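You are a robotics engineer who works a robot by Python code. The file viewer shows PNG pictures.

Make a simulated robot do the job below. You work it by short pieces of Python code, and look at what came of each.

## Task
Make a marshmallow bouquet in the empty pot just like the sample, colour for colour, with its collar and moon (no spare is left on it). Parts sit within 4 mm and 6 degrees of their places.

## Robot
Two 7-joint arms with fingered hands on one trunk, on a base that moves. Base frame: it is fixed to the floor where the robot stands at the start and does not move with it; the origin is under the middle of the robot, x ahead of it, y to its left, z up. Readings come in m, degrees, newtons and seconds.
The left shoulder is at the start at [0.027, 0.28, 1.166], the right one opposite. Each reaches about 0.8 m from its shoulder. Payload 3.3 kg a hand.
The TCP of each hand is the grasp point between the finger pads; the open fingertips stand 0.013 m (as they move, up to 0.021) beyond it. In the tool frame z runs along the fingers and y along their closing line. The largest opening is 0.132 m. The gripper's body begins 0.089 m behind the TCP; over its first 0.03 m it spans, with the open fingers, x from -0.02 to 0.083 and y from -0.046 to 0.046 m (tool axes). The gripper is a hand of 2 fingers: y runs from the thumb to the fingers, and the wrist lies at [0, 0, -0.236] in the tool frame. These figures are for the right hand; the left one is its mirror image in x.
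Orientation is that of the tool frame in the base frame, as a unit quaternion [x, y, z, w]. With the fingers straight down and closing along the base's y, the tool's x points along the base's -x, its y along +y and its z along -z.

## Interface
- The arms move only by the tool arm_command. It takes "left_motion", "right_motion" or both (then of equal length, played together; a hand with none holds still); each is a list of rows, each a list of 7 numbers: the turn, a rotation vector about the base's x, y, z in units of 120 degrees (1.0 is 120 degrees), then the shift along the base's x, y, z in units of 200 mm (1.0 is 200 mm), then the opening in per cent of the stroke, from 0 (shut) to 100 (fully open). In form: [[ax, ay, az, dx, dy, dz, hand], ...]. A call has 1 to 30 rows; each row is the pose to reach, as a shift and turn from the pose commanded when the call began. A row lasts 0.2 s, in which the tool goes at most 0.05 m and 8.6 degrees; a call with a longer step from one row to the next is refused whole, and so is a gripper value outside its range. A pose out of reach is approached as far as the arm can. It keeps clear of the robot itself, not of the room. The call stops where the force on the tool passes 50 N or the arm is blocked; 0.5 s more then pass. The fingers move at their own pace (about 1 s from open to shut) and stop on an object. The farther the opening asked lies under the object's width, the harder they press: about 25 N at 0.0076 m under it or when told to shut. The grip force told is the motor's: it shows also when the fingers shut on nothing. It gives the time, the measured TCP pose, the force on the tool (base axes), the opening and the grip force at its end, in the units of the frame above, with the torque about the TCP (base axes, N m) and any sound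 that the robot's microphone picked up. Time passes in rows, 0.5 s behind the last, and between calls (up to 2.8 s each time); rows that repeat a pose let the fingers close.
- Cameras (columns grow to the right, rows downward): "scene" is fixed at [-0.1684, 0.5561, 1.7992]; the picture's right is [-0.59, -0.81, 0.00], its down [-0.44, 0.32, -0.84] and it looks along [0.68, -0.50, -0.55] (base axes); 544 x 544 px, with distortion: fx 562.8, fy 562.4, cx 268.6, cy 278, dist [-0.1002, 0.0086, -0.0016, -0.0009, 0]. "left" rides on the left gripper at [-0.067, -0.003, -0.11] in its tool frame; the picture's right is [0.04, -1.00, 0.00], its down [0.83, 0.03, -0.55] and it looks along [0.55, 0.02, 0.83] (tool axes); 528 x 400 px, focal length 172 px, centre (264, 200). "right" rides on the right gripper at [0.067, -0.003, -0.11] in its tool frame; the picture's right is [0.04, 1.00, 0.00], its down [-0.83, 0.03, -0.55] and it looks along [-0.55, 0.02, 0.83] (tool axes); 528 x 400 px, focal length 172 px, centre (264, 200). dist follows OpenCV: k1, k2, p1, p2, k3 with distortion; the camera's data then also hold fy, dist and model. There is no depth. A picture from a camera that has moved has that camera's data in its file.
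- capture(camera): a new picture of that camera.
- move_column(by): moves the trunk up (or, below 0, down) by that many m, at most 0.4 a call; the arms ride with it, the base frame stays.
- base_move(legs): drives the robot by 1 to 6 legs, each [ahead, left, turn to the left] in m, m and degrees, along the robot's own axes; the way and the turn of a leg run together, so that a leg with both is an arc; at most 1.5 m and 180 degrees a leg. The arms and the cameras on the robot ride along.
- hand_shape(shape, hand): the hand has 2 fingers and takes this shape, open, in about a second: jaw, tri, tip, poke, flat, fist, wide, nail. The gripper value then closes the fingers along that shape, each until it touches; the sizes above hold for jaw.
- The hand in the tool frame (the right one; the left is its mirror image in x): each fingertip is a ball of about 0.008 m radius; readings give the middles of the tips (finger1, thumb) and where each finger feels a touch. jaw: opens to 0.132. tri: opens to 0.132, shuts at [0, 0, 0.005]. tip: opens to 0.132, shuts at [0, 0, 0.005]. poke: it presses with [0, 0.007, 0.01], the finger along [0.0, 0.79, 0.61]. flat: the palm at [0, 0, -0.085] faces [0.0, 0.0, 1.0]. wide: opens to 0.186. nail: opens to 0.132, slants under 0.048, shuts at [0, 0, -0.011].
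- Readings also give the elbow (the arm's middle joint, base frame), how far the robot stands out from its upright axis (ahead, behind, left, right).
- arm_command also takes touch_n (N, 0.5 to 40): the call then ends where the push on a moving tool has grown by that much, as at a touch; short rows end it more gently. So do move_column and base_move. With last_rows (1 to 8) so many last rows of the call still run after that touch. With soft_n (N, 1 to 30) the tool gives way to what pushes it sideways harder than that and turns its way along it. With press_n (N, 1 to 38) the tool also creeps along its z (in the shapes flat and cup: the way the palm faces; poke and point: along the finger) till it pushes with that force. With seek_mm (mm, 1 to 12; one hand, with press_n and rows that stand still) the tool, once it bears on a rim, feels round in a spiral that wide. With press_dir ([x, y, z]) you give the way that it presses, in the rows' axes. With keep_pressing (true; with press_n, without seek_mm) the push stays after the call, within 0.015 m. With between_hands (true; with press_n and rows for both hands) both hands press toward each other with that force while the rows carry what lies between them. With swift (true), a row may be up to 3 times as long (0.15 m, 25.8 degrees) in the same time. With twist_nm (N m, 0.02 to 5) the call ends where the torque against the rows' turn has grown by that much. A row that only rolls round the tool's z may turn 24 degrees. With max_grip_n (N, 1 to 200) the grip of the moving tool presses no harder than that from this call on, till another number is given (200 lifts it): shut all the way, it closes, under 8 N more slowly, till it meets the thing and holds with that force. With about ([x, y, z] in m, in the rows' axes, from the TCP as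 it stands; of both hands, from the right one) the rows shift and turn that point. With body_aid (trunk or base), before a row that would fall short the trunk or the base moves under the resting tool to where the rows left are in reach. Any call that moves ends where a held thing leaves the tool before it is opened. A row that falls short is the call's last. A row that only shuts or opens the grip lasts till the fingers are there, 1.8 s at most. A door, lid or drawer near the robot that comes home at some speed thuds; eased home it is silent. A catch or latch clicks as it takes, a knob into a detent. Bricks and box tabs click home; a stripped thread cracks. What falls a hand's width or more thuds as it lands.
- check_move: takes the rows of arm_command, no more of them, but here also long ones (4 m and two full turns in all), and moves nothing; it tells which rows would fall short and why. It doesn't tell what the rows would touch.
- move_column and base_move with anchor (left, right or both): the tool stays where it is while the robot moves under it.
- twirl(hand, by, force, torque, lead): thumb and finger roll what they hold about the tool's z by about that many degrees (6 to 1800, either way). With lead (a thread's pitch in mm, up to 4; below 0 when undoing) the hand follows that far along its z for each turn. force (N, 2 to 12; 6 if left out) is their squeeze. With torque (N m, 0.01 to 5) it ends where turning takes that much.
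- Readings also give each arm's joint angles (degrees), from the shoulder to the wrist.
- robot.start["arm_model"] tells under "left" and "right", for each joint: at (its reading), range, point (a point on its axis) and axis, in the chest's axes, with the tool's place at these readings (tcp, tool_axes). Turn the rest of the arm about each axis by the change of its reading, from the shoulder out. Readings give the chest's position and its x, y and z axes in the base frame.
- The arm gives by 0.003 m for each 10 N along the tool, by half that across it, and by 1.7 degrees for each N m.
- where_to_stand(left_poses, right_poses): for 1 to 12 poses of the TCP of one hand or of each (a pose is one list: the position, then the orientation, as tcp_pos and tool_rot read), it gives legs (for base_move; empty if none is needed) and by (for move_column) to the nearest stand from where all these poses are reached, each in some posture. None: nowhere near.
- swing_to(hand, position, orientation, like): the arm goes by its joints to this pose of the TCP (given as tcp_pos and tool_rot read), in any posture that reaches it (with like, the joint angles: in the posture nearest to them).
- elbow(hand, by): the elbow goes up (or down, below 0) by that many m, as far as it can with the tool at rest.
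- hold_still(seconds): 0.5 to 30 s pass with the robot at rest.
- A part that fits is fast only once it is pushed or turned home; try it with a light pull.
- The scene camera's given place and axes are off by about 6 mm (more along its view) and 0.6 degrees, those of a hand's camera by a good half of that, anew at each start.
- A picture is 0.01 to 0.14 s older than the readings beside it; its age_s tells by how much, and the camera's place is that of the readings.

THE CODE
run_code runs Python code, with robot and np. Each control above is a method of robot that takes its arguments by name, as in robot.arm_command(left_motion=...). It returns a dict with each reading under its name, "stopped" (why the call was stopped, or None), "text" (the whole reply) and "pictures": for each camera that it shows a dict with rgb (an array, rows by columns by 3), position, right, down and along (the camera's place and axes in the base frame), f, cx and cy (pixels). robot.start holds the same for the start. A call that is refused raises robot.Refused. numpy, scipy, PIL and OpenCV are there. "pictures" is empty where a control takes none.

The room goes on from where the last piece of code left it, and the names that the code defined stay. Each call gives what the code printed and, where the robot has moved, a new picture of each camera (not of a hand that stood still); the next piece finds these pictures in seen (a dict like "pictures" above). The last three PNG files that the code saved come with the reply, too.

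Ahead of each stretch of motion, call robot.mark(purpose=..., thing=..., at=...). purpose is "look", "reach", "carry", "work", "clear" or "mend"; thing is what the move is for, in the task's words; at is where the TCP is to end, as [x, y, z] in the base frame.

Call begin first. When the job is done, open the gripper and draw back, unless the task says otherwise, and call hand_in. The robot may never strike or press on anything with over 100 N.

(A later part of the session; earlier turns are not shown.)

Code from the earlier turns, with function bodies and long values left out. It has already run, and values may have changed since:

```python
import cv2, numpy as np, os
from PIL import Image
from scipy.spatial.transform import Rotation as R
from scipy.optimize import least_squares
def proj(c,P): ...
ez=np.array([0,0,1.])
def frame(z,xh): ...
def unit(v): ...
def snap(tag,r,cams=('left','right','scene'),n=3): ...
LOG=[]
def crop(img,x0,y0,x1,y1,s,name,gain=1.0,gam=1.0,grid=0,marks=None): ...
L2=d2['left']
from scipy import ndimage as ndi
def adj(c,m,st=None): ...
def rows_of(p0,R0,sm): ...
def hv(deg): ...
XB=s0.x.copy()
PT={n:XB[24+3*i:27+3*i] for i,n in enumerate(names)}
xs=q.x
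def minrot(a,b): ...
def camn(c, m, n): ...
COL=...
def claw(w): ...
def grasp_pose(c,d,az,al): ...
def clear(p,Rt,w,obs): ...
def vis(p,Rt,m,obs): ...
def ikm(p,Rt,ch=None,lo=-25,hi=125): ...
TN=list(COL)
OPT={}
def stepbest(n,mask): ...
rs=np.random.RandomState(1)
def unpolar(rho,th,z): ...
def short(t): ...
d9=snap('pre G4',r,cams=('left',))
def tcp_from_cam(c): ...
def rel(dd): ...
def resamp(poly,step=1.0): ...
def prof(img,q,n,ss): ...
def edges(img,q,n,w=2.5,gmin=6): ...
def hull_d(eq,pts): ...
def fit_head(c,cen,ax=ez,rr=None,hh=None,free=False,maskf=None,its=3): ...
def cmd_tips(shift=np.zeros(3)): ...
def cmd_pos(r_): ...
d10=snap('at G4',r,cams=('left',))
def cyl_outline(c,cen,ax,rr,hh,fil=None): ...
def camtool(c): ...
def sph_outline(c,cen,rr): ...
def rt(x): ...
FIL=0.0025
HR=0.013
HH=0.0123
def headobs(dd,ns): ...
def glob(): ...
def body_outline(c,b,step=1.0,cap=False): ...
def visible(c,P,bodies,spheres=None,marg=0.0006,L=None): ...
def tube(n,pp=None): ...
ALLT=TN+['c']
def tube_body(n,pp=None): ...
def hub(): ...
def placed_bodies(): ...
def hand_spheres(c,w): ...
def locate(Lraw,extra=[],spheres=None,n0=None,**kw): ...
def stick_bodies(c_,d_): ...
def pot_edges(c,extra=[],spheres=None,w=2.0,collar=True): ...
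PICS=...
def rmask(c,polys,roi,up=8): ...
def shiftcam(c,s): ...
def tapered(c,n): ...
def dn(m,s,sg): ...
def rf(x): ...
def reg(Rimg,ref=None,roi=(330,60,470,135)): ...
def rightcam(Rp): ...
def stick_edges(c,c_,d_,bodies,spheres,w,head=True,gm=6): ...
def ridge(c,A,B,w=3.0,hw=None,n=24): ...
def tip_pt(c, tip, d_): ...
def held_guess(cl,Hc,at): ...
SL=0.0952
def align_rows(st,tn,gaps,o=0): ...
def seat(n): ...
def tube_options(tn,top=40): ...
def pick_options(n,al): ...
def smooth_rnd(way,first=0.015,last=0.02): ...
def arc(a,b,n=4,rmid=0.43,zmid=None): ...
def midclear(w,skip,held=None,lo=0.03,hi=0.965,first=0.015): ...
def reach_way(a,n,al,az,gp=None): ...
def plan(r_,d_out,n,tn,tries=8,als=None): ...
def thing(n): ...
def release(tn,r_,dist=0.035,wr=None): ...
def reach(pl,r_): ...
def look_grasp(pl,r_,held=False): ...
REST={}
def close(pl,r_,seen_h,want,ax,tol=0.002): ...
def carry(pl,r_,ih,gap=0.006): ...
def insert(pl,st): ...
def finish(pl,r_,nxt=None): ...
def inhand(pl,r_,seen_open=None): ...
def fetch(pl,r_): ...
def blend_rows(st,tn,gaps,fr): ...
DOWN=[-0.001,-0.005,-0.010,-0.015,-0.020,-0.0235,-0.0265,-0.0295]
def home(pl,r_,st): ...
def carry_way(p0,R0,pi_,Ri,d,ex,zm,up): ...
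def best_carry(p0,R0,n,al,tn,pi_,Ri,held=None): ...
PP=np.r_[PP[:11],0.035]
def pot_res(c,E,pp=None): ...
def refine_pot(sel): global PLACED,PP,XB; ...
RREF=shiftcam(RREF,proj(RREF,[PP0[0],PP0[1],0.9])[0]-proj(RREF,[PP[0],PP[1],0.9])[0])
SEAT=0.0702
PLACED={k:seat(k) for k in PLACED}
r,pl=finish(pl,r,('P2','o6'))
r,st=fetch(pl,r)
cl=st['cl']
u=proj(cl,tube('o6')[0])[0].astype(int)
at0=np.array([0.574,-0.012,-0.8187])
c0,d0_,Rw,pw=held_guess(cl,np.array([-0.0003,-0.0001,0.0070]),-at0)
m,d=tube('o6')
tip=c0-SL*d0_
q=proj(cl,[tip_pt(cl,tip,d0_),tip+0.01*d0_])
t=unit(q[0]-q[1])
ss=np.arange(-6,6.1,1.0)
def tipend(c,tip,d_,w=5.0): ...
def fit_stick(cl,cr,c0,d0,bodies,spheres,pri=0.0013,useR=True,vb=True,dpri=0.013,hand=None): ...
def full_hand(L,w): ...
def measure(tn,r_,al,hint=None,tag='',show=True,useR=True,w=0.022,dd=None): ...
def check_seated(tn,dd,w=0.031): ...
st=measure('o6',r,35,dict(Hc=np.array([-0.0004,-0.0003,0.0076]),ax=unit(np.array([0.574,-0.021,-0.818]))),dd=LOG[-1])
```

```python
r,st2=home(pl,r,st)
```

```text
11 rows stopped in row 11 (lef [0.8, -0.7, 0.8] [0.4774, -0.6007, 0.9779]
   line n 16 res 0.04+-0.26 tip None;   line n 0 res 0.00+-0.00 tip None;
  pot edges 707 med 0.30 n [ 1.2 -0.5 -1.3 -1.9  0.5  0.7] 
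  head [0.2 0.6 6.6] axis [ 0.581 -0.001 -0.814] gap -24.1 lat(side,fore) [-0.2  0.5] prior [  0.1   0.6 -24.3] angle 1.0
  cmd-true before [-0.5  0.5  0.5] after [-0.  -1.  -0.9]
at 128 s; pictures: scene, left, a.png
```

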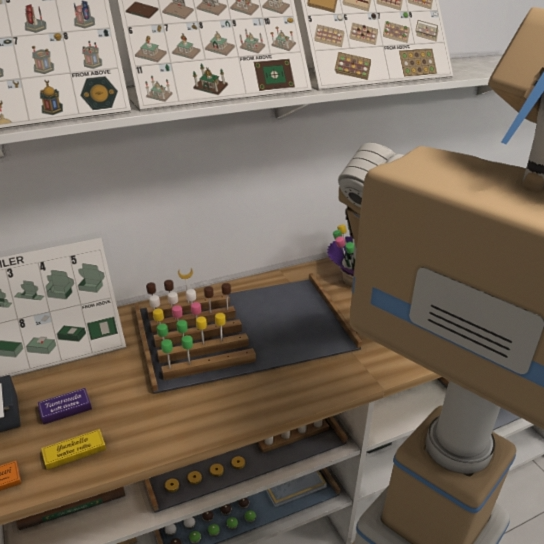

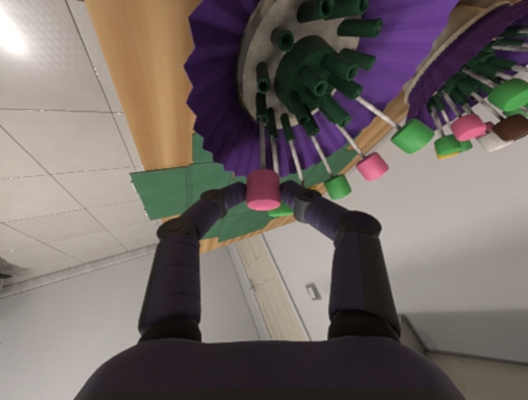

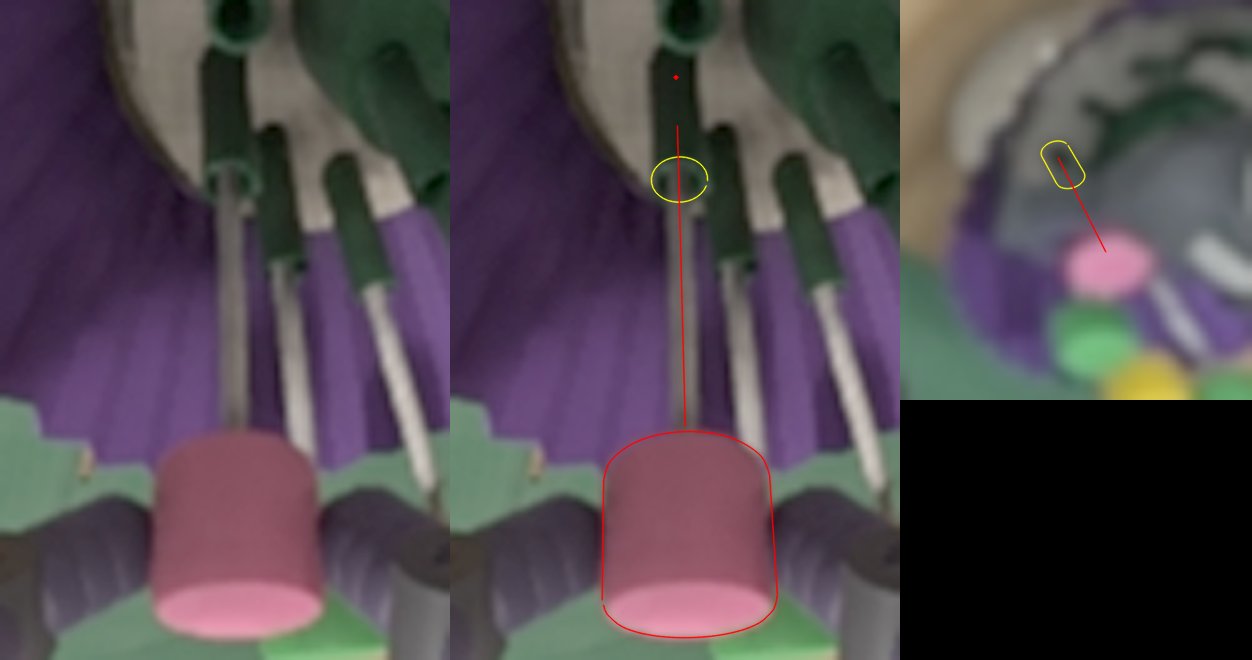

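```python
HEADS={n:seat(n) for n in TN};ALS=(20,25,30,35,40,45);AZS=list(range(-140,-9,10));DONE=['o9','o8','o10','o7','o11','o6'];REM=[n for n in TN if n not in DONE]
for n in REM:
    m,d=tube(n);L_=[]
    for al in ALS:
        for az in AZS:
            p,Rt=grasp_pose(m+SEAT*d,d,az,al);mg=min(ikm(p,Rt,lo=-15,hi=100),ikm(p+0.04*d,Rt,lo=-15,hi=100))
            if mg<8: continue
            L_.append((al,az,mg,np.array([1 if o==n else min(clear(p+e*d,Rt,0.031,[HEADS[o]]) for e in (0,0.02)) for o in TN]),np.array([1 if o==n else vis(p+0.038*d,Rt,m,[HEADS[o]]) for o in TN])))
    OPT[n]=(np.array([l[:3] for l in L_]),np.array([l[3] for l in L_]),np.array([l[4] for l in L_]))
def evalorder(o,pr=True):
    mask=np.array([n in DONE for n in TN]);tot=0
    for n in o:
        c,A,cl,v=stepbest(n,mask);mask[TN.index(n)]=True;tot+=c
        if pr: print('%s %s %s c%.0f v%.0f'%(n,COL[n],A.round().astype(int),cl*1000,v*1000),end=' | ')
    if pr: print('\n',tot)
    return tot
base='i8 i10 i6 o0 i0 o5 i4 i2 o1 o4 o3 o2'.split();evalorder(base)
def tot(o): return evalorder(o,False)+0.05*sum(abs(i-base.index(n)) for i,n in enumerate(o))
cur=list(base);cc_=tot(cur);bo,bc=cur,cc_
for it in range(10000):
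    o=list(cur);i,j=rs.randint(12,size=2);o.insert(j,o.pop(i));c=tot(o)
    if c<cc_ or rs.rand()<np.exp((cc_-c)/(1.0*(1-it/10000)+0.01)): cur,cc_=o,c
    if cc_<bc: bo,bc=cur,cc_
evalorder(bo)
```

```text
i8 W [ 35 -70  22] c16 v50 | i10 B [  35 -120   26] c9 v29 | i6 B [ 35 -80  26] c8 v43 | o0 Y [ 35 -80  49] c27 v50 | i0 W [  30 -100   44] c10 v28 | o5 G [ 35 -80  22] c21 v50 | i4 W [ 35 -80  24] c15 v46 | i2 B [ 20 -20  10] c8 v12 | o1 G [ 35 -80  35] c14 v50 | o4 Y [ 35 -80  26] c15 v50 | o3 G [  35 -100   22] c11 v50 | o2 P [ 20 -40  20] c9 v15 | 
 14.34933918857741
i6 B [ 35 -90  28] c10 v46 | i8 W [ 30 -70  18] c11 v7 | i10 B [  35 -120   26] c9 v29 | o5 G [ 35 -80  22] c21 v50 | i4 W [ 35 -80  24] c15 v46 | i2 B [  35 -120   36] c10 v50 | i0 W [ 30 -70  36] c11 v7 | o0 Y [  35 -110   50] c13 v50 | o1 G [ 35 -80  35] c14 v50 | o4 Y [ 35 -80  26] c15 v50 | o3 G [  35 -100   22] c11 v50 | o2 P [ 20 -40  20] c9 v15 | 
 9.551552935860826
at 128 s; pictures: none, as the robot has not moved
```

```python
r,pl=finish(pl,r,('W2','i8'));print(pl)
if pl: r=reach(pl,r);seen_h,want,ax,ct=look_grasp(pl,r)
```

```text
W2 i8 al 30 az 35 taz -75 (10.5, 44) (17.4, 50.0, 18) ok
  reach [(14.0, 'o6', 0.04), (19.0, 'M', 0.95), (28.0, 'o7', 0.05)] carry [(21.5, 'M', 0.05), (22.7, 'B0', 0.18), (23.2, 'o11', 0.88), (0.075, 0)]
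t 130.0 stop None p [0.465, -0.6034, 1.0092] F [-0.1, 0.3, 0.5] open 0.0314 grip 0.0 q [34.1, 18.3, -58.8, 93.4, -7.3, -94.2, -37.2] chest z 1.4189
   left joints allow a turn about the tool's z of [190.0, -280.0]
  o6 rests: depth 23.4 r 86.6 z 972.9 azimuth off -2.1 mm tilt 24.8 off-axis 2.5
{'n': 'W2', 'tn': 'i8', 'al': 30, 'az': 35, 'taz': -75}
[(13.0, 'o6', 0.04), (18.9, 'M', 0.95), (28.4, 'o7', 0.05)] off [-0.5  2.6  0.2]
21 rows t 135.3 stop None p [0.9619, -0.0419, 0.9312] F [0.5, -0.1, -1.0] open 0.0371 grip 0.1 q [-4.5, 24.8, 70.6, 66.2, 20.1, -64.8, -64.7] chest z 1.4193
   left joints allow a turn about the tool's z of [270.0, -360.0]
  head in tool: map [ 0.9 -1.3  7. ] seen [ 0.3 -1.7  5.4] wanted [-1.  -0.   6.7] fit 0.23
at 135 s; pictures: scene, left, c.png, b.png
```

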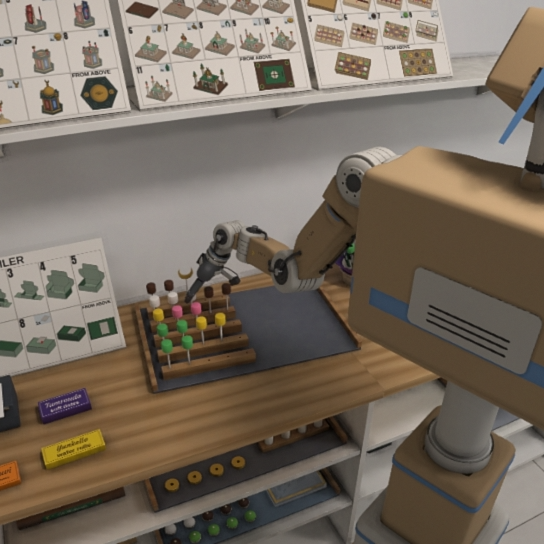

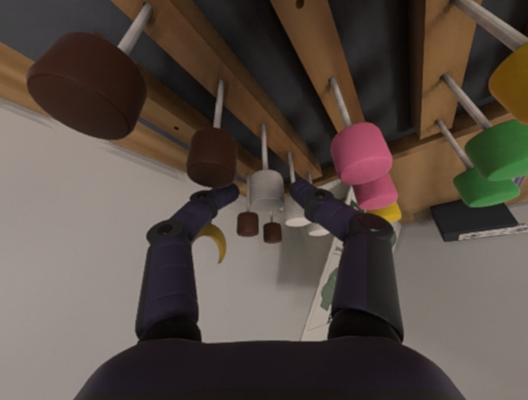

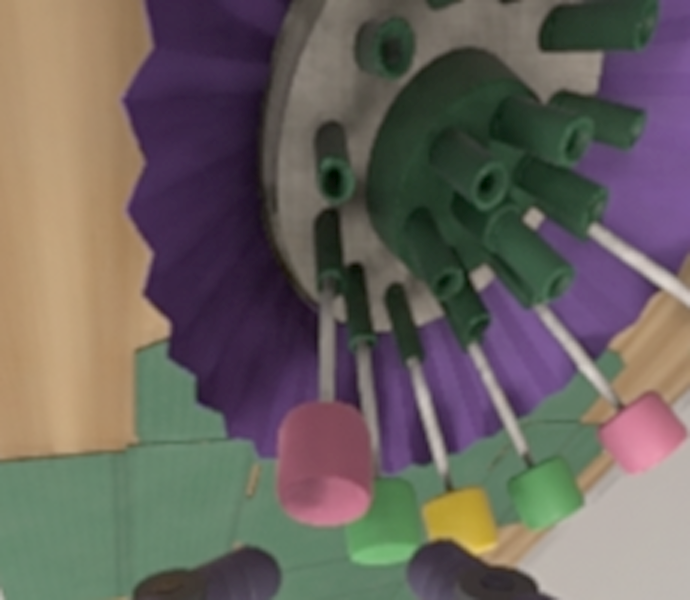

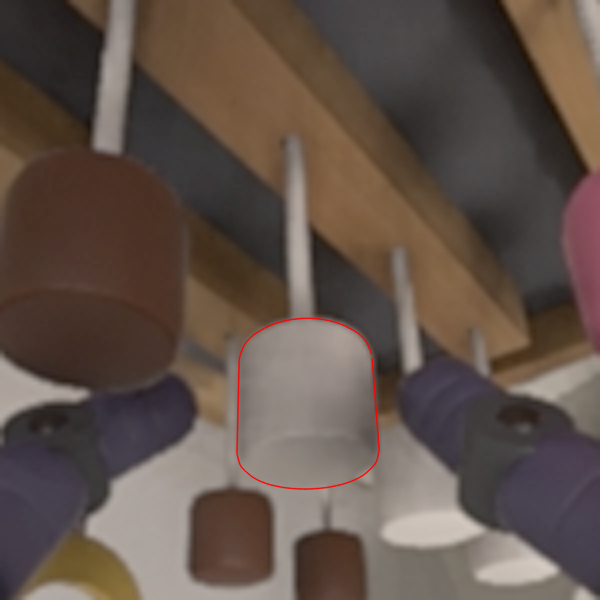

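```python
def head_edges(c,cen,ax,others,spheres,w):
    P,q,nn=body_outline(c,(cen,ax,HR,HH,FIL));k=visible(c,P,others,spheres,marg=0.001)
    if k.sum()<0.35*len(k): return None
    e,ok=edges(c['rgb'],q[k],nn[k],w=w,gmin=7);return (P[k][ok]-cen,nn[k][ok],e[ok]) if ok.sum()>15 else None
def tri_head(cams,cen,foot,others):
    x=np.r_[cen,0.0]
    for w in (3,2,1.5):
        ax=unit(x[:3]-foot);D=[(c,head_edges(c,x[:3],ax,others+ex,sp,w)) for c,sp,ex in cams];D=[d for d in D if d[1] is not None]
        if not D: return None,0,0
        q=least_squares(lambda y:np.r_[np.concatenate([np.arcsinh((((proj(c,y[:3]+e[0])-e[2])*e[1]).sum(1)+y[3])/0.4) for c,e in D]),(y[:3]-cen)/0.004,y[3]/0.1],x,x_scale=[1e-3]*3+[.1]);x=q.x
    return x[:3],len(D),x[3]
def cams_for(tn,last=99):
    o=[(camn(p['L'],XB[6:12],p['n']),full_hand(p['L'],0.026)[:36],p['ex']) for p in PICS if tn in p['pl']];return o[-last:]
def report(tns,last=99):
    for tn in tns:
        m,d=tube(tn);c_,k,bias=tri_head(cams_for(tn,last),seat(tn)[0]+0.002*unit(d*[1,1,0]),m-0.025*d,[(v[0],v[1],HR,HH,0) for kk,v in PLACED.items() if kk!=tn and kk!='c'])
        if c_ is None: print(tn,'not seen');continue
        e=c_-m-0.07*d;er=unit(np.cross(np.cross(ez,d),d));print(tn,'views',k,'r %.1f z %.1f'%(np.hypot(*(c_[:2]-PP[:2]))*1000,c_[2]*1000),'off: along %.1f out %.1f side %.1f'%(e@d*1000,e@er*1000,e@unit(np.cross(ez,d))*1000),'bias %.2f'%bias)
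report(DONE);print('late views');report(DONE[:3],5)
# the sample by the same method
SB={}
for k in range(12): SB['o%d'%k]=(np.array([xs[0],xs[1],xs[4]])+xs[3]*hv(14+30*k),unit(hv(14+30*k)*0.414+ez))
for k in range(0,12,2): SB['i%d'%k]=(np.array([xs[0],xs[1],xs[6]])+xs[5]*hv(14+30*k),unit(hv(14+30*k)*0.194+ez))
scams=[(camn(p['L'],XB[6:12],p['n']),full_hand(p['L'],0.026)[:36],p['ex']) for p in PICS[3:]]+[(adj(L2,XB[6:12]),hand_spheres(L2,0.132),[])]
SP={}
for n in ('o3','o4','o5','o6','o7','o8','i4','i6'):
    c_,k,bias=tri_head(scams,SB[n][0],SB[n][0]-0.095*SB[n][1],[(v[0],v[1],HR,HH,0) for kk,v in SB.items() if kk!=n]);SP[n]=c_;print('sample',n,k,c_)
q=least_squares(lambda x:np.concatenate([SP[n]-np.array([x[0],x[1],x[4] if n[0]=='o' else x[6]])-(x[3] if n[0]=='o' else x[5])*hv(x[2]+30*int(n[1:])) for n in SP if SP[n] is not None]),[xs[0],xs[1],14,.083,.972,.04,.997]);print(q.x,(q.fun*1000).round(1))
```

```text
o9 views 13 r 85.9 z 971.7 off: along 0.3 out 3.4 side -0.3 bias -0.02
o8 views 9 r 85.2 z 972.1 off: along 0.5 out 2.6 side 1.3 bias -0.13
o10 views 7 r 84.6 z 973.0 off: along 1.1 out 1.7 side -1.4 bias -0.12
o7 views 4 r 85.1 z 972.1 off: along 0.5 out 2.5 side 0.6 bias -0.17
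o11 views 3 r 84.6 z 973.3 off: along 1.3 out 1.6 side -1.8 bias -0.01
o6 views 1 r 86.7 z 973.0 off: along 1.8 out 3.6 side -2.1 bias 0.00
late views
o9 views 5 r 86.0 z 972.2 off: along 0.8 out 3.3 side -0.3 bias 0.03
o8 views 5 r 85.5 z 971.8 off: along 0.4 out 3.0 side 1.3 bias -0.29
o10 views 5 r 84.7 z 972.9 off: along 1.0 out 1.9 side -1.3 bias -0.13

Python died in this piece (out of memory, or a crash in a library). The names are as they were before it; the robot is as its last call left it.
at 135 s; pictures: none, as the robot has not moved
```

```python
def inview(c,p,m=12):
    if (p-c['position'])@c['along']<0.05: return False
    q=proj(c,p)[0];return m<q[0]<528-m and m<q[1]<335
def head_edges(c,cen,ax,others,spheres,w):
    if not inview(c,cen): return None
    P,q,nn=body_outline(c,(cen,ax,HR,HH,FIL));k=visible(c,P,others,spheres,marg=0.001)
    if k.sum()<0.35*len(k): return None
    e,ok=edges(c['rgb'],q[k],nn[k],w=w,gmin=7);return (P[k][ok]-cen,nn[k][ok],e[ok]) if ok.sum()>15 else None
def tri_head(cams,cen,foot,others):
    x=np.r_[cen,0.0]
    for w in (3,2,1.5):
        ax=unit(x[:3]-foot);D=[(c,head_edges(c,x[:3],ax,others+ex,sp,w)) for c,sp,ex in cams];D=[d for d in D if d[1] is not None]
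        if not D: return None,0,0
        q=least_squares(lambda y:np.r_[np.concatenate([np.arcsinh((((proj(c,y[:3]+e[0])-e[2])*e[1]).sum(1)+y[3])/0.4) for c,e in D]),(y[:3]-cen)/0.004,y[3]/0.1],x,x_scale=[1e-3]*3+[.1]);x=q.x
    return x[:3],len(D),x[3]
def cams_for(tn,last=99):
    o=[(camn(p['L'],XB[6:12],p['n']),full_hand(p['L'],0.026)[:36],p['ex']) for p in PICS if tn in p['pl']];return o[-last:]
def report(tns,last=99):
    out={}
    for tn in tns:
        m,d=tube(tn);c_,k,bias=tri_head(cams_for(tn,last),seat(tn)[0]+0.002*unit(d*[1,1,0]),m-0.025*d,[(v[0],v[1],HR,HH,0) for kk,v in PLACED.items() if kk!=tn and kk!='c'])
        if c_ is None: print(tn,'not seen');continue
        e=c_-m-0.07*d;er=unit(np.cross(np.cross(ez,d),d));out[tn]=c_;print(tn,'views',k,'r %.1f z %.1f'%(np.hypot(*(c_[:2]-PP[:2]))*1000,c_[2]*1000),'off: along %.1f out %.1f side %.1f'%(e@d*1000,e@er*1000,e@unit(np.cross(ez,d))*1000),'bias %.2f'%bias)
    return out
SB={}
for k in range(12): SB['o%d'%k]=(np.array([xs[0],xs[1],xs[4]])+xs[3]*hv(14+30*k),unit(hv(14+30*k)*0.414+ez))
for k in range(0,12,2): SB['i%d'%k]=(np.array([xs[0],xs[1],xs[6]])+xs[5]*hv(14+30*k),unit(hv(14+30*k)*0.194+ez))
scams=[(camn(p['L'],XB[6:12],p['n']),full_hand(p['L'],0.026)[:36],p['ex']) for p in PICS[3:]]+[(adj(L2,XB[6:12]),hand_spheres(L2,0.132),[])]
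SP={}
for n in ('o2','o3','o4','o5','o6','o7','o8','i4','i6'):
    c_,k,bias=tri_head(scams,SB[n][0],SB[n][0]-0.095*SB[n][1],[(v[0],v[1],HR,HH,0) for kk,v in SB.items() if kk!=n]);print('sample',n,k,c_)
    if c_ is not None and k>1: SP[n]=c_
q=least_squares(lambda x:np.concatenate([SP[n]-np.array([x[0],x[1],x[4] if n[0]=='o' else x[6]])-(x[3] if n[0]=='o' else x[5])*hv(x[2]+30*int(n[1:])) for n in SP]),[xs[0],xs[1],14,.083,.972,.04,.997]);print(q.x,(q.fun*1000).round(1));xs2=q.x
```

```text
sample o2 5 [ 0.8855 -0.5166  0.9723]
sample o3 6 [ 0.8428 -0.5158  0.9721]
sample o4 6 [ 0.8057 -0.5364  0.9722]
sample o5 11 [ 0.7832 -0.5733  0.9727]
sample o6 11 [ 0.7823 -0.6158  0.9725]
sample o7 12 [ 0.802  -0.653   0.9726]
sample o8 11 [ 0.8395 -0.6748  0.972 ]
sample i4 5 [ 0.836  -0.5671  0.9985]
sample i6 11 [ 0.8234 -0.6054  0.9996]
[ 0.8624 -0.596  13.6842  0.0825  0.9723  0.0397  0.999 ] [-0.1  0.2 -0.1 -0.1  0.1 -0.2  0.3 -0.1 -0.1 -0.  -0.5  0.3  0.  -0.3  0.1 -0.8  0.   0.2  0.3  0.4 -0.3  0.9  0.2 -0.6 -0.5 -0.   0.6]
at 135 s; pictures: none, as the robot has not moved
```

```python
def home(pl,r_,st):
    tn=pl['tn'];m,d=tube(tn);PICS.append(st['pic']);g0=st['gap'];lat=np.linalg.norm(st['lat']);er=np.zeros(3) if tn=='c' else unit(np.cross(np.cross(ez,d),d))*(-1 if False else 1)
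    if tn!='c' and er@(m-[PP[0],PP[1],m[2]])<0: er=-er
    def rows(st,gs,fr):
        lat=np.linalg.norm(st['lat']);k=max(0,lat-0.0008)/max(lat,1e-6);c_,d_,pw=st['c'],st['d'],st['pw'];rv=R.from_matrix(minrot(d_,d)).as_rotvec()
        an=np.linalg.norm(rv);rv=rv*max(0,an-0.012)/max(an,1e-6);tip=c_-SL*d_;o=[]
        for g_,f_ in zip(gs,fr):
            dR=R.from_rotvec(rv*f_).as_matrix();o.append((m+g_*d+(1-k*f_)*st['lat']+dR@(pw-tip)+er*0.0007*np.clip((-g_-0.005)/0.012,0,1),dR,0))
        return rows_of(pw,np.eye(3),o)
    if lat>0.0035:
        r_=robot.arm_command(left_motion=rows(st,[0.35*0.003+0.65*g0,0.7*0.003+0.3*g0,0.003],[0.6,0.95,1]));st=measure(tn,r_,pl['al'],st,show=False)
        if np.linalg.norm(st['lat'])>0.0028: print('OFF');return r_,st
        gs=[min(st['gap']-0.001,0.002)]+DOWN;fr=[0.8]+[1]*8
    else: gs=[0.35*0.003+0.65*g0,0.7*0.003+0.3*g0,0.003]+DOWN;fr=[0.6,0.95]+[1]*9
    robot.mark(purpose='work',thing=thing(tn),at=(st['pw']-(st['gap']+0.0255)*d).tolist())
    r_=robot.arm_command(left_motion=rows(st,gs,fr),touch_n=3);print(' ',len(gs),'rows',r_['stopped'] and r_['stopped'][:22],r_['left_contact_force'],r_['left_tcp_pos'])
    return r_,measure(tn,r_,pl['al'],st,tag='in')
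m,d=tube('o9');print(unit(np.cross(np.cross(ez,d),d)),d)
r,st=fetch(pl,r)
```

```text
[ 0.2978 -0.8747 -0.3823] [ 0.1232 -0.3619  0.924 ]
t 136.6 stop None p [0.9621, -0.0417, 0.9311] F [-0.4, 0.5, 0.3] open 0.0233 grip 7.8 q [-4.5, 24.8, 70.6, 66.1, 20.1, -64.8, -64.7] chest z 1.4193
   left_mean force [0.35, -0.16, 0.0]
   left_touch [[0.0012, 0.0125, 0.0047], [0.0013, -0.0125, 0.0051]]
   right_mean force [0.27, 0.06, -0.12]
   left joints allow a turn about the tool's z of [270.0, -360.0]
  head in tool: map [ 0.7 -1.3  6.7] seen [ 2.3 -0.4  7.4] wanted [-1.  -0.   6.7] fit 0.26
  in hand [ 1.5 -0.4  6. ] [ 0.503 -0.017 -0.864]
[(21.5, 'B0', 0.18), (22.4, 'M', 0.05), (23.8, 'o11', 0.88), (0.075, 0)] off [-1.3 -1.4 -1.6]
23 rows t 142.2 stop None p [0.5481, -0.6236, 1.0418] F [-0.3, 0.3, 0.2] open 0.0224 grip 7.6 q [26.8, 5.6, -10.1, 90.3, -3.3, -97.0, -75.2] chest z 1.4194
   left_touch [[0.0005, 0.0129, 0.0056], [0.0007, -0.013, 0.005]]
   left joints allow a turn about the tool's z of [150.0, -310.0]
   line n 24 res 0.00+-0.35 tip (-0.11, 17);   line n 23 res -0.36+-0.23 tip None;
  pot edges 651 med 0.23 n [-0.4 -0.4  0.5 -1.  -0.6  2.9] 
  head [2.3 0.1 6.4] axis [ 0.511 -0.021 -0.86 ] gap 13.3 lat(side,fore) [2.9 3.8] prior [ 2.1  3.7 13.2] angle 0.5
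at 142 s; pictures: scene, left, b.png, a.png
```

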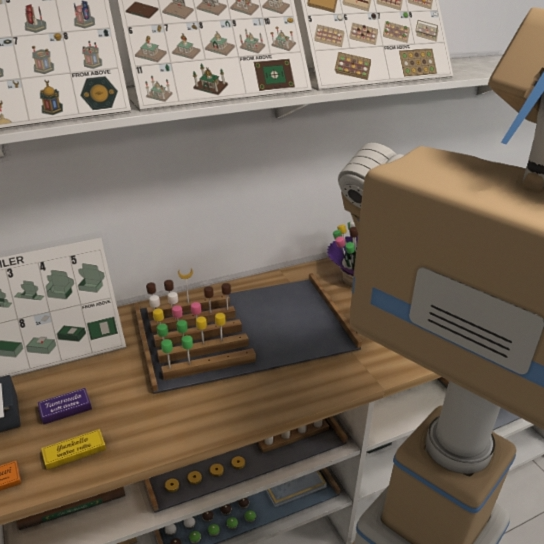

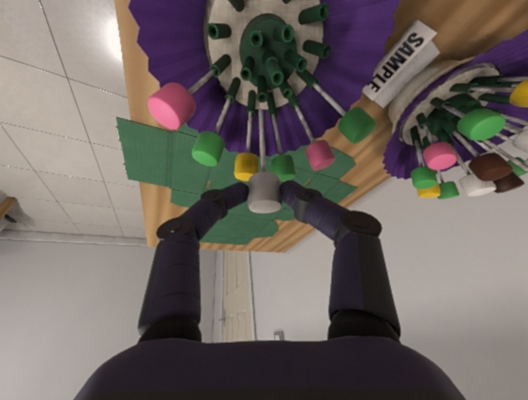

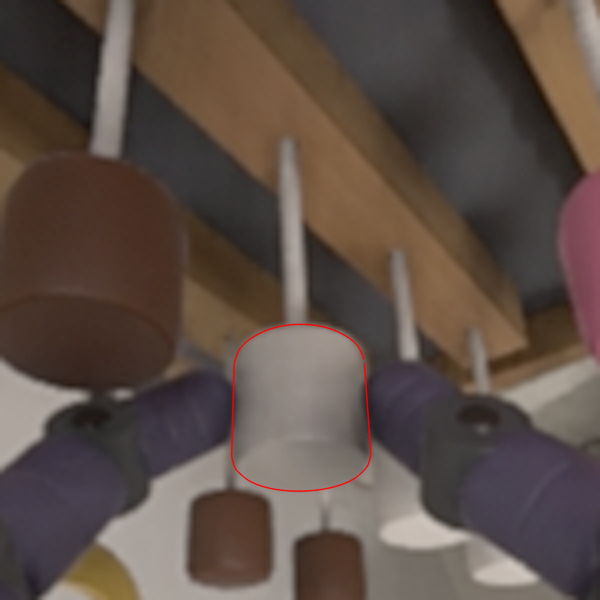

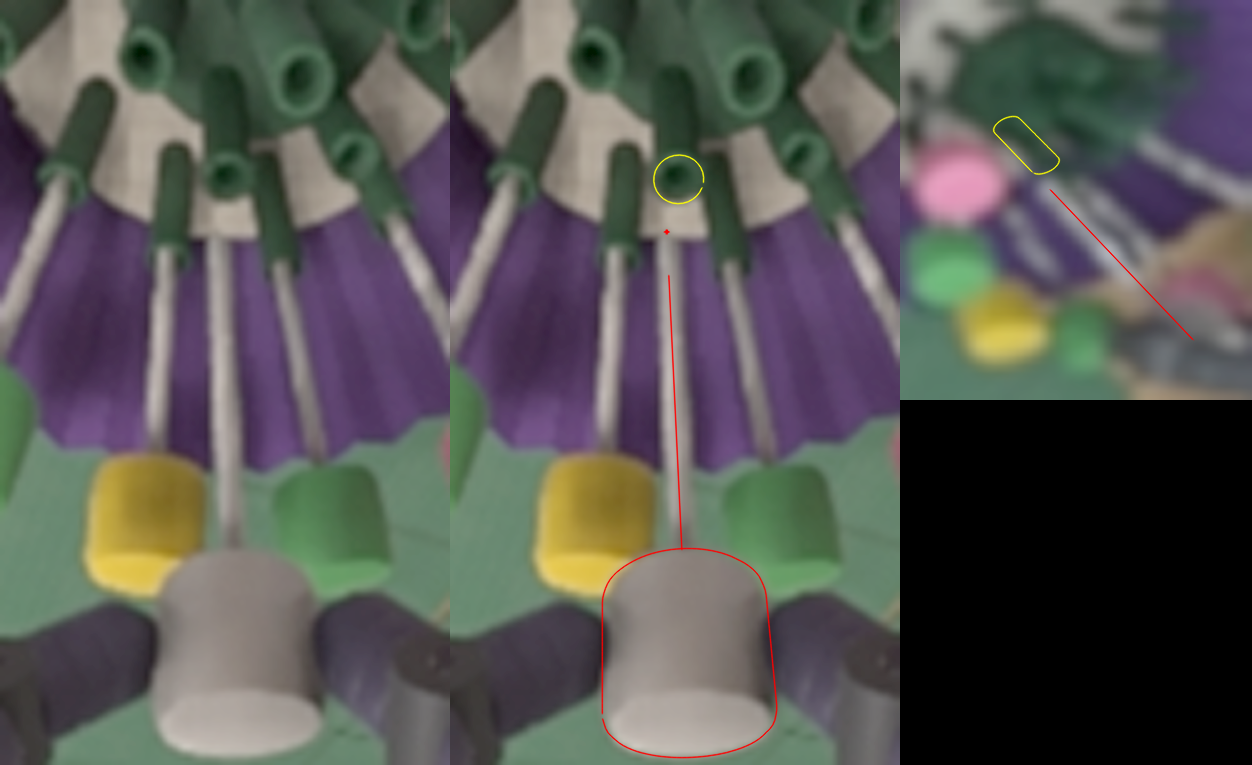

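```python
r,st2=home(pl,r,st)
```

```text
line n 24 res -0.02+-0.37 tip (0.05, 37);   line n 24 res 0.11+-0.23 tip None;
  pot edges 636 med 0.23 n [ 0.3 -0.1  0.6 -0.1 -1.5  0.5] 
  head [ 2.2 -0.2  6.2] axis [ 0.508 -0.026 -0.861] gap 4.0 lat(side,fore) [-0.6 -0.9] prior [-0.9 -1.   3.9] angle 0.4
  9 rows stopped in row 9 (left [-0.3, -0.2, 1.3] [0.5512, -0.612, 1.0045]
   line n 17 res 0.02+-0.21 tip None;   line n 15 res 0.37+-0.22 tip None;
  pot edges 763 med 0.29 n [ 0.2 -0.6  0.4 -0.3 -0.5  2.3] 
  head [2.2 0.2 6. ] axis [ 0.512 -0.029 -0.859] gap -24.8 lat(side,fore) [0.2 0.1] prior [ -0.4   0.6 -25. ] angle 0.7
at 146 s; pictures: scene, left, a.png
```

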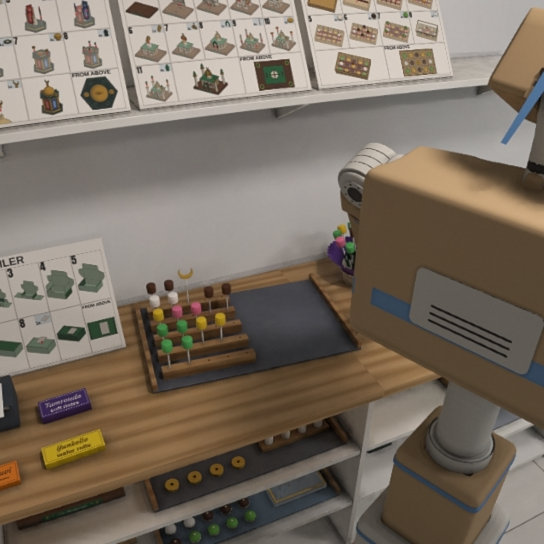

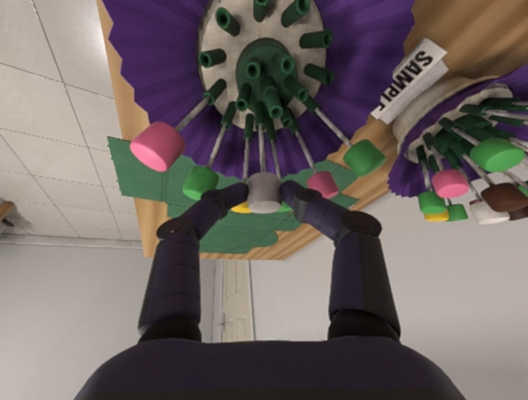

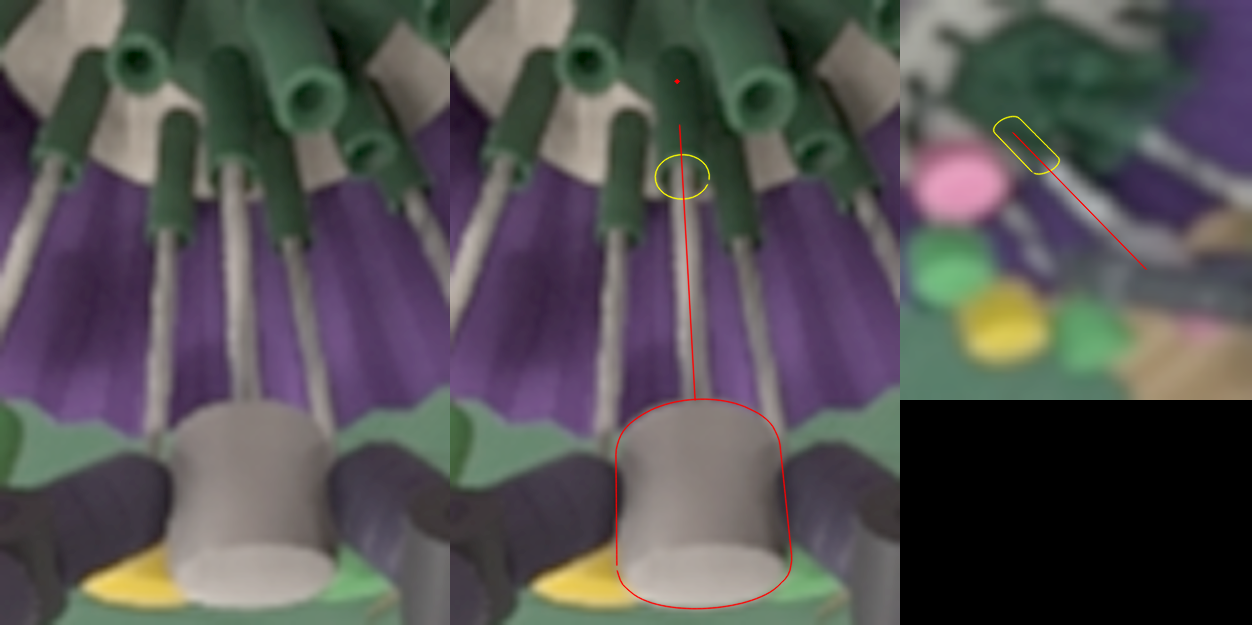

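```python
r,pl=finish(pl,r,('B1','i10'));print(pl)
if pl: r=reach(pl,r);seen_h,want,ax,ct=look_grasp(pl,r)
```

```text
B1 i10 al 35 az 15 taz -115 (10.9, 43) (8.1, 31.7, 30) ok
  reach [(15.1, 'i8', 0.02), (26.9, 'B0', 0.95), (38.4, 'i8s', 0.02)] carry [(19.4, 'o11', 0.9), (24.4, 'i8', 0.96), (30.3, 'tc', 0.96), (0, 0.005)]
t 147.1 stop None p [0.5508, -0.6162, 1.0396] F [0.8, -0.2, -1.0] open 0.0307 grip 0.0 q [25.4, 5.8, -9.2, 92.0, -4.3, -97.2, -75.0] chest z 1.4194
   left joints allow a turn about the tool's z of [150.0, -310.0]
  i8 rests: depth 23.2 r 41.8 z 1001.2 azimuth off -0.8 mm tilt 11.5 off-axis 0.5
{'n': 'B1', 'tn': 'i10', 'al': 35, 'az': 15, 'taz': -115}
[(12.1, 'i8', 0.04), (26.5, 'B0', 0.94), (35.5, 'i8s', 0.03)] off [ 1.1  1.3 -0.3]
17 rows t 151.7 stop None p [0.9302, -0.1324, 0.9352] F [-0.2, 0.4, -0.8] open 0.0373 grip 0.0 q [-8.4, 12.7, 61.0, 85.4, 14.4, -63.2, -67.3] chest z 1.4198
   left joints allow a turn about the tool's z of [260.0, -360.0]
  head in tool: map [0.5 2.2 9.1] seen [ 0.9  2.7 12.8] wanted [-1.1  0.   6.6] fit 0.10
at 152 s; pictures: scene, left, c.png, b.png
```

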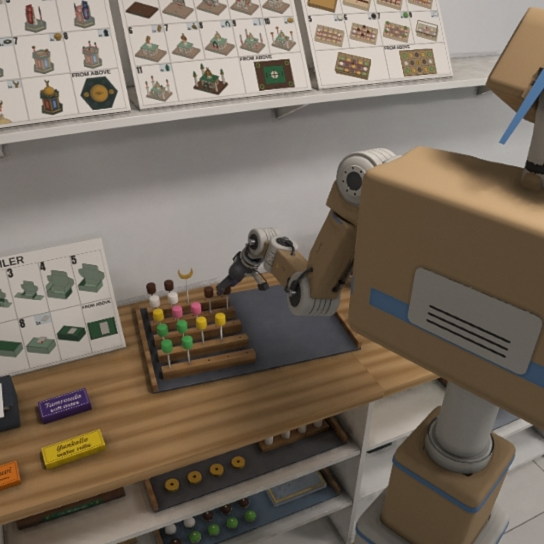

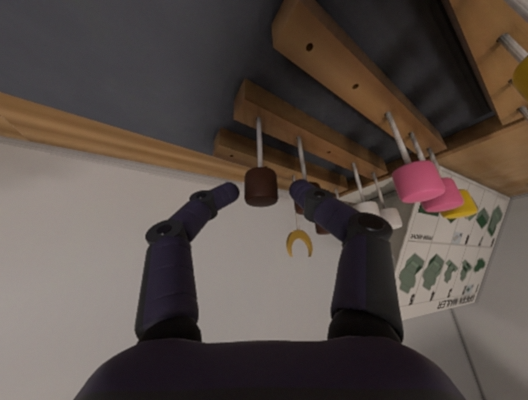

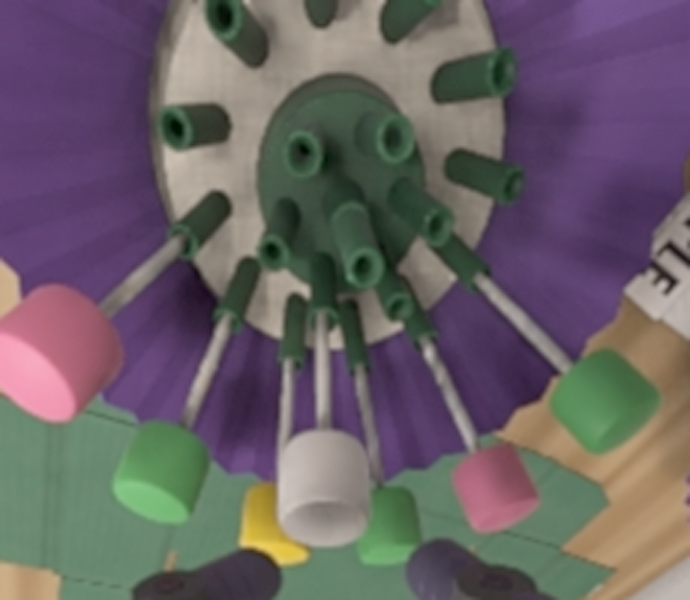

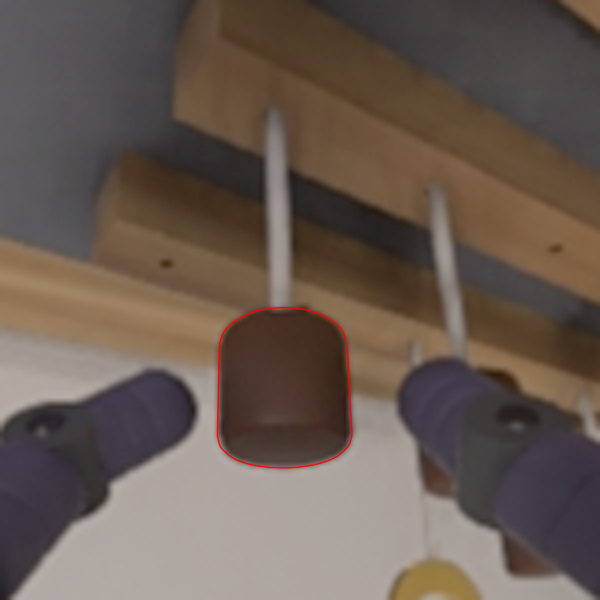

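```python
edges_g=edges
def edges_lin(img,q,n,w=2.5,gmin=6,gam=2.2):
    e,ok=edges_g(img,q,n,w,gmin)
    if len(e)==0: return e,ok
    ss=np.arange(-2.5,2.51,0.25);v=(np.maximum(prof(img,e,n,ss),0)/255)**gam
    dv=v[:,-3:].mean(1)-v[:,:3].mean(1);dv=dv/(np.linalg.norm(dv,axis=1,keepdims=True)+1e-9)
    g_=ndi.gaussian_filter1d(np.gradient((v*dv[:,None]).sum(2),axis=1),1,axis=1);g_[:,np.abs(ss)>1.3]=0;wt=np.maximum(g_-0.5*g_.max(1,keepdims=True),0)+1e-12
    s=(wt*ss).sum(1)/wt.sum(1);return e+s[:,None]*n,ok
tests=[(d9,['Y2','P3','B1','B0']),(d10,['P3','B1'])]+[(dd,ns) for dd in LOG for t,ns in (('at W2',['B1','B0','P1','W2']),('at P2',['Y1','P2','B0','Y0']),('at B1',['B1','P1']),('at G3',['G3','B1'])) if dd['tag']==t]
for nm,fn in (('srgb',edges_g),('linear',edges_lin)):
    edges=fn;o=[]
    for dd,ns in tests:
        c=adj(dd['left'],XB[6:12])
        for n in ns:
            x,e,md=fit_head(c,PT[n],free=True);o.append((n,round(x[3]*1000,2),round(x[4]*1000,1)))
    print(nm,[(a,float(b),float(c)) for a,b,c in sorted(o)])
edges=edges_g
```

```text
srgb [('B0', 12.47, 11.7), ('B0', 12.56, 12.1), ('B0', 12.86, 12.3), ('B1', 12.57, 12.2), ('B1', 12.58, 11.9), ('B1', 12.66, 12.0), ('B1', 12.66, 12.1), ('B1', 12.94, 12.1), ('G3', 13.18, 12.1), ('P1', 13.29, 12.2), ('P1', 13.3, 12.1), ('P2', 12.93, 11.9), ('P3', 12.87, 12.3), ('P3', 13.01, 12.1), ('W2', 13.28, 12.1), ('Y0', 12.93, 12.1), ('Y1', 13.02, 12.1), ('Y2', 13.12, 12.3)]
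linear [('B0', 12.91, 12.3), ('B0', 12.93, 12.1), ('B0', 12.93, 12.5), ('B1', 12.93, 12.1), ('B1', 12.93, 12.5), ('B1', 12.97, 12.1), ('B1', 12.99, 12.4), ('B1', 13.01, 12.1), ('G3', 13.49, 12.0), ('P1', 13.17, 12.1), ('P1', 13.23, 12.1), ('P2', 12.94, 11.9), ('P3', 12.64, 12.1), ('P3', 13.17, 11.9), ('W2', 13.27, 12.0), ('Y0', 12.99, 12.0), ('Y1', 12.94, 12.0), ('Y2', 13.02, 12.1)]
at 152 s; pictures: none, as the robot has not moved
```

```python
def _lin(fn):
    def g(*a,**k):
        global edges
        edges=edges_lin
        try: return fn(*a,**k)
        finally: edges=edges_g
    return g
fit_head=_lin(fit_head);stick_edges=_lin(stick_edges);head_edges=_lin(head_edges);HH=0.0121
seen_h,want,ax,ct=look_grasp(pl,r)
r,st=fetch(pl,r)
```

```text
head in tool: map [0.5 2.2 9.1] seen [-0.7  2.6  9.9] wanted [-1.1  0.   6.6] fit 0.10
  corrected [0.5 2.6 3.2]
t 153.1 stop None p [0.9316, -0.1354, 0.9312] F [-0.8, 0.2, -0.3] open 0.022 grip 7.6 q [-7.9, 13.4, 60.5, 84.0, 14.6, -62.5, -67.0] chest z 1.4198
   left_touch [[-0.0004, 0.0131, 0.0044], [-0.0003, -0.013, 0.0053]]
   left joints allow a turn about the tool's z of [250.0, -360.0]
  head in tool: map [-1.7 -2.9  5.7] seen [-1.7 -0.1  4.5] wanted [-1.1  0.   6.6] fit 0.22
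  in hand [-0.5 -0.1  6.6] [ 0.567 -0.02  -0.823]
[(18.8, 'o11', 0.9), (26.1, 'i8', 0.96), (29.8, 'B0', 0.05), (0, 0.005)] off [-2.1  0.8  0.7]
21 rows t 157.8 stop None p [0.5926, -0.6097, 1.0439] F [0.6, -0.7, -0.5] open 0.0213 grip 8.0 q [42.0, -10.6, 57.9, 80.6, -29.0, -104.3, -140.0] chest z 1.4182
   left_touch [[0.0, 0.0138, 0.0048], [-0.0003, -0.0117, 0.0048]]
   left joints allow a turn about the tool's z of [70.0, -360.0]
   line n 22 res 0.03+-0.41 tip (-0.09, 9);   line n 24 res -0.19+-0.23 tip None;
  pot edges 658 med 0.36 n [-0.4  0.2 -0.2  1.3  1.6 -0.3] 
  head [-0.8  0.9  6.4] axis [ 0.571  0.002 -0.821] gap 14.7 lat(side,fore) [1.3 4.3] prior [ 2.5  5.1 14.7] angle 1.2
at 158 s; pictures: scene, left, b.png, a.png
```

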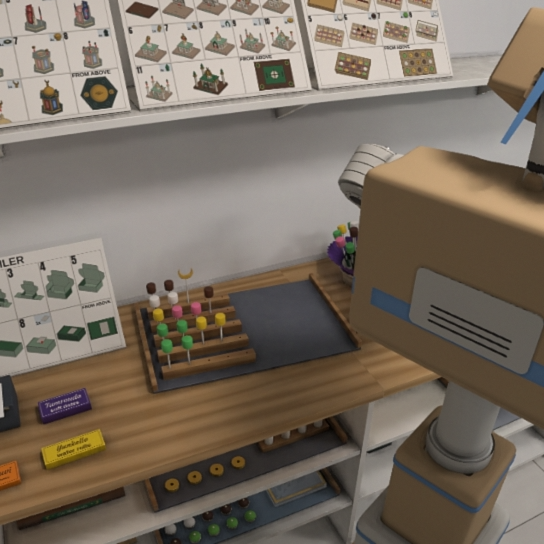

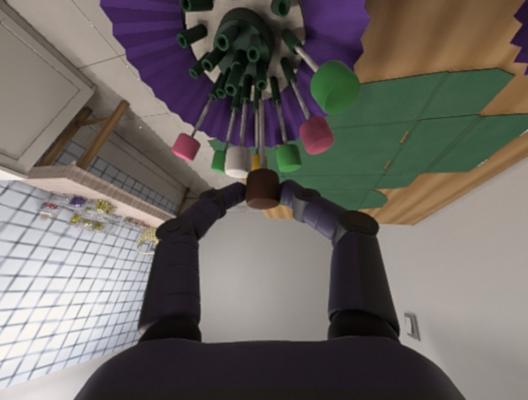

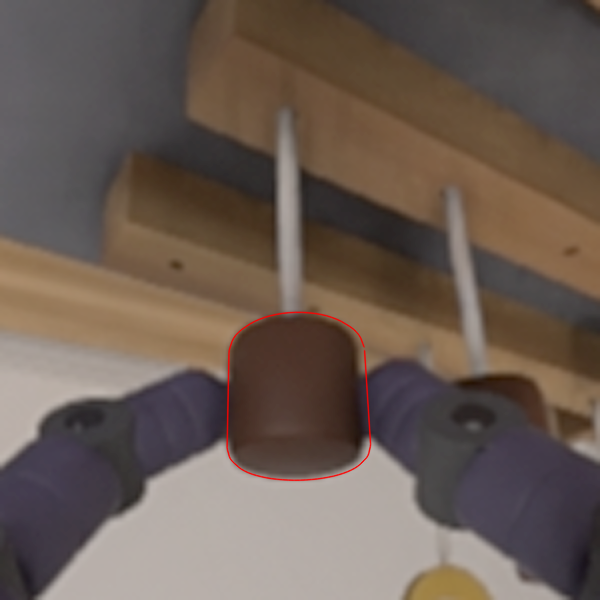

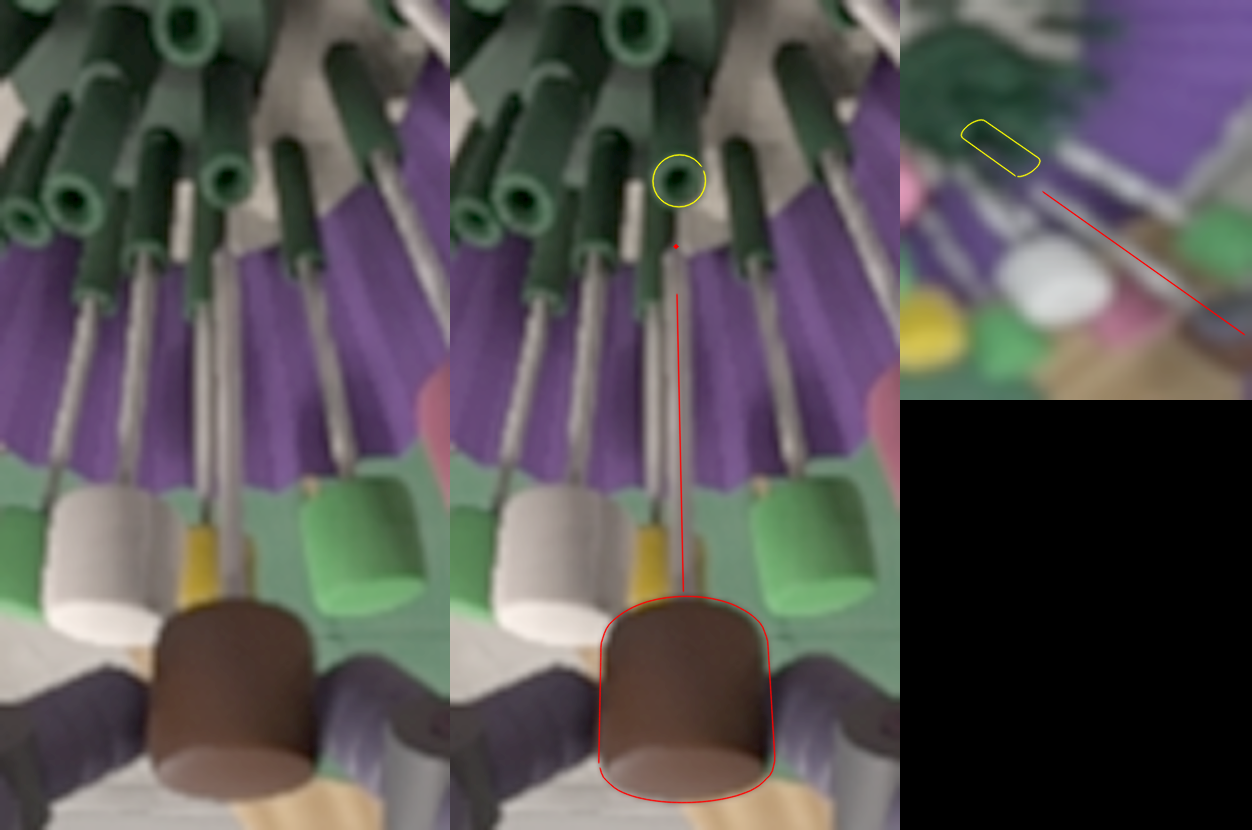

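```python
r,st2=home(pl,r,st)
```

```text
line n 22 res 0.01+-0.40 tip (-0.07, 19);   line n 24 res -0.30+-0.17 tip None;
  pot edges 681 med 0.39 n [ 0.5 -0.8 -0.3  0.4  0.3  0.3] 
  head [-0.7  1.   6.7] axis [ 0.57  -0.    -0.821] gap 1.7 lat(side,fore) [-1.2 -1.7] prior [-1.5 -2.1  1.8] angle 0.5
  9 rows stopped in row 9 (left [-1.0, 0.6, 0.8] [0.5947, -0.6003, 1.005]
   line n 17 res -0.06+-0.07 tip None;   line n 16 res -0.32+-0.15 tip None;
  pot edges 785 med 0.40 n [ 0.5 -0.4 -0.   0.1  0.7 -1.2] 
  head [-0.5  1.2  6.4] axis [ 0.565 -0.027 -0.825] gap -24.4 lat(side,fore) [-0.3 -0.9] prior [ -3.1  -1.5 -24.8] angle 1.0
at 162 s; pictures: scene, left, a.png
```

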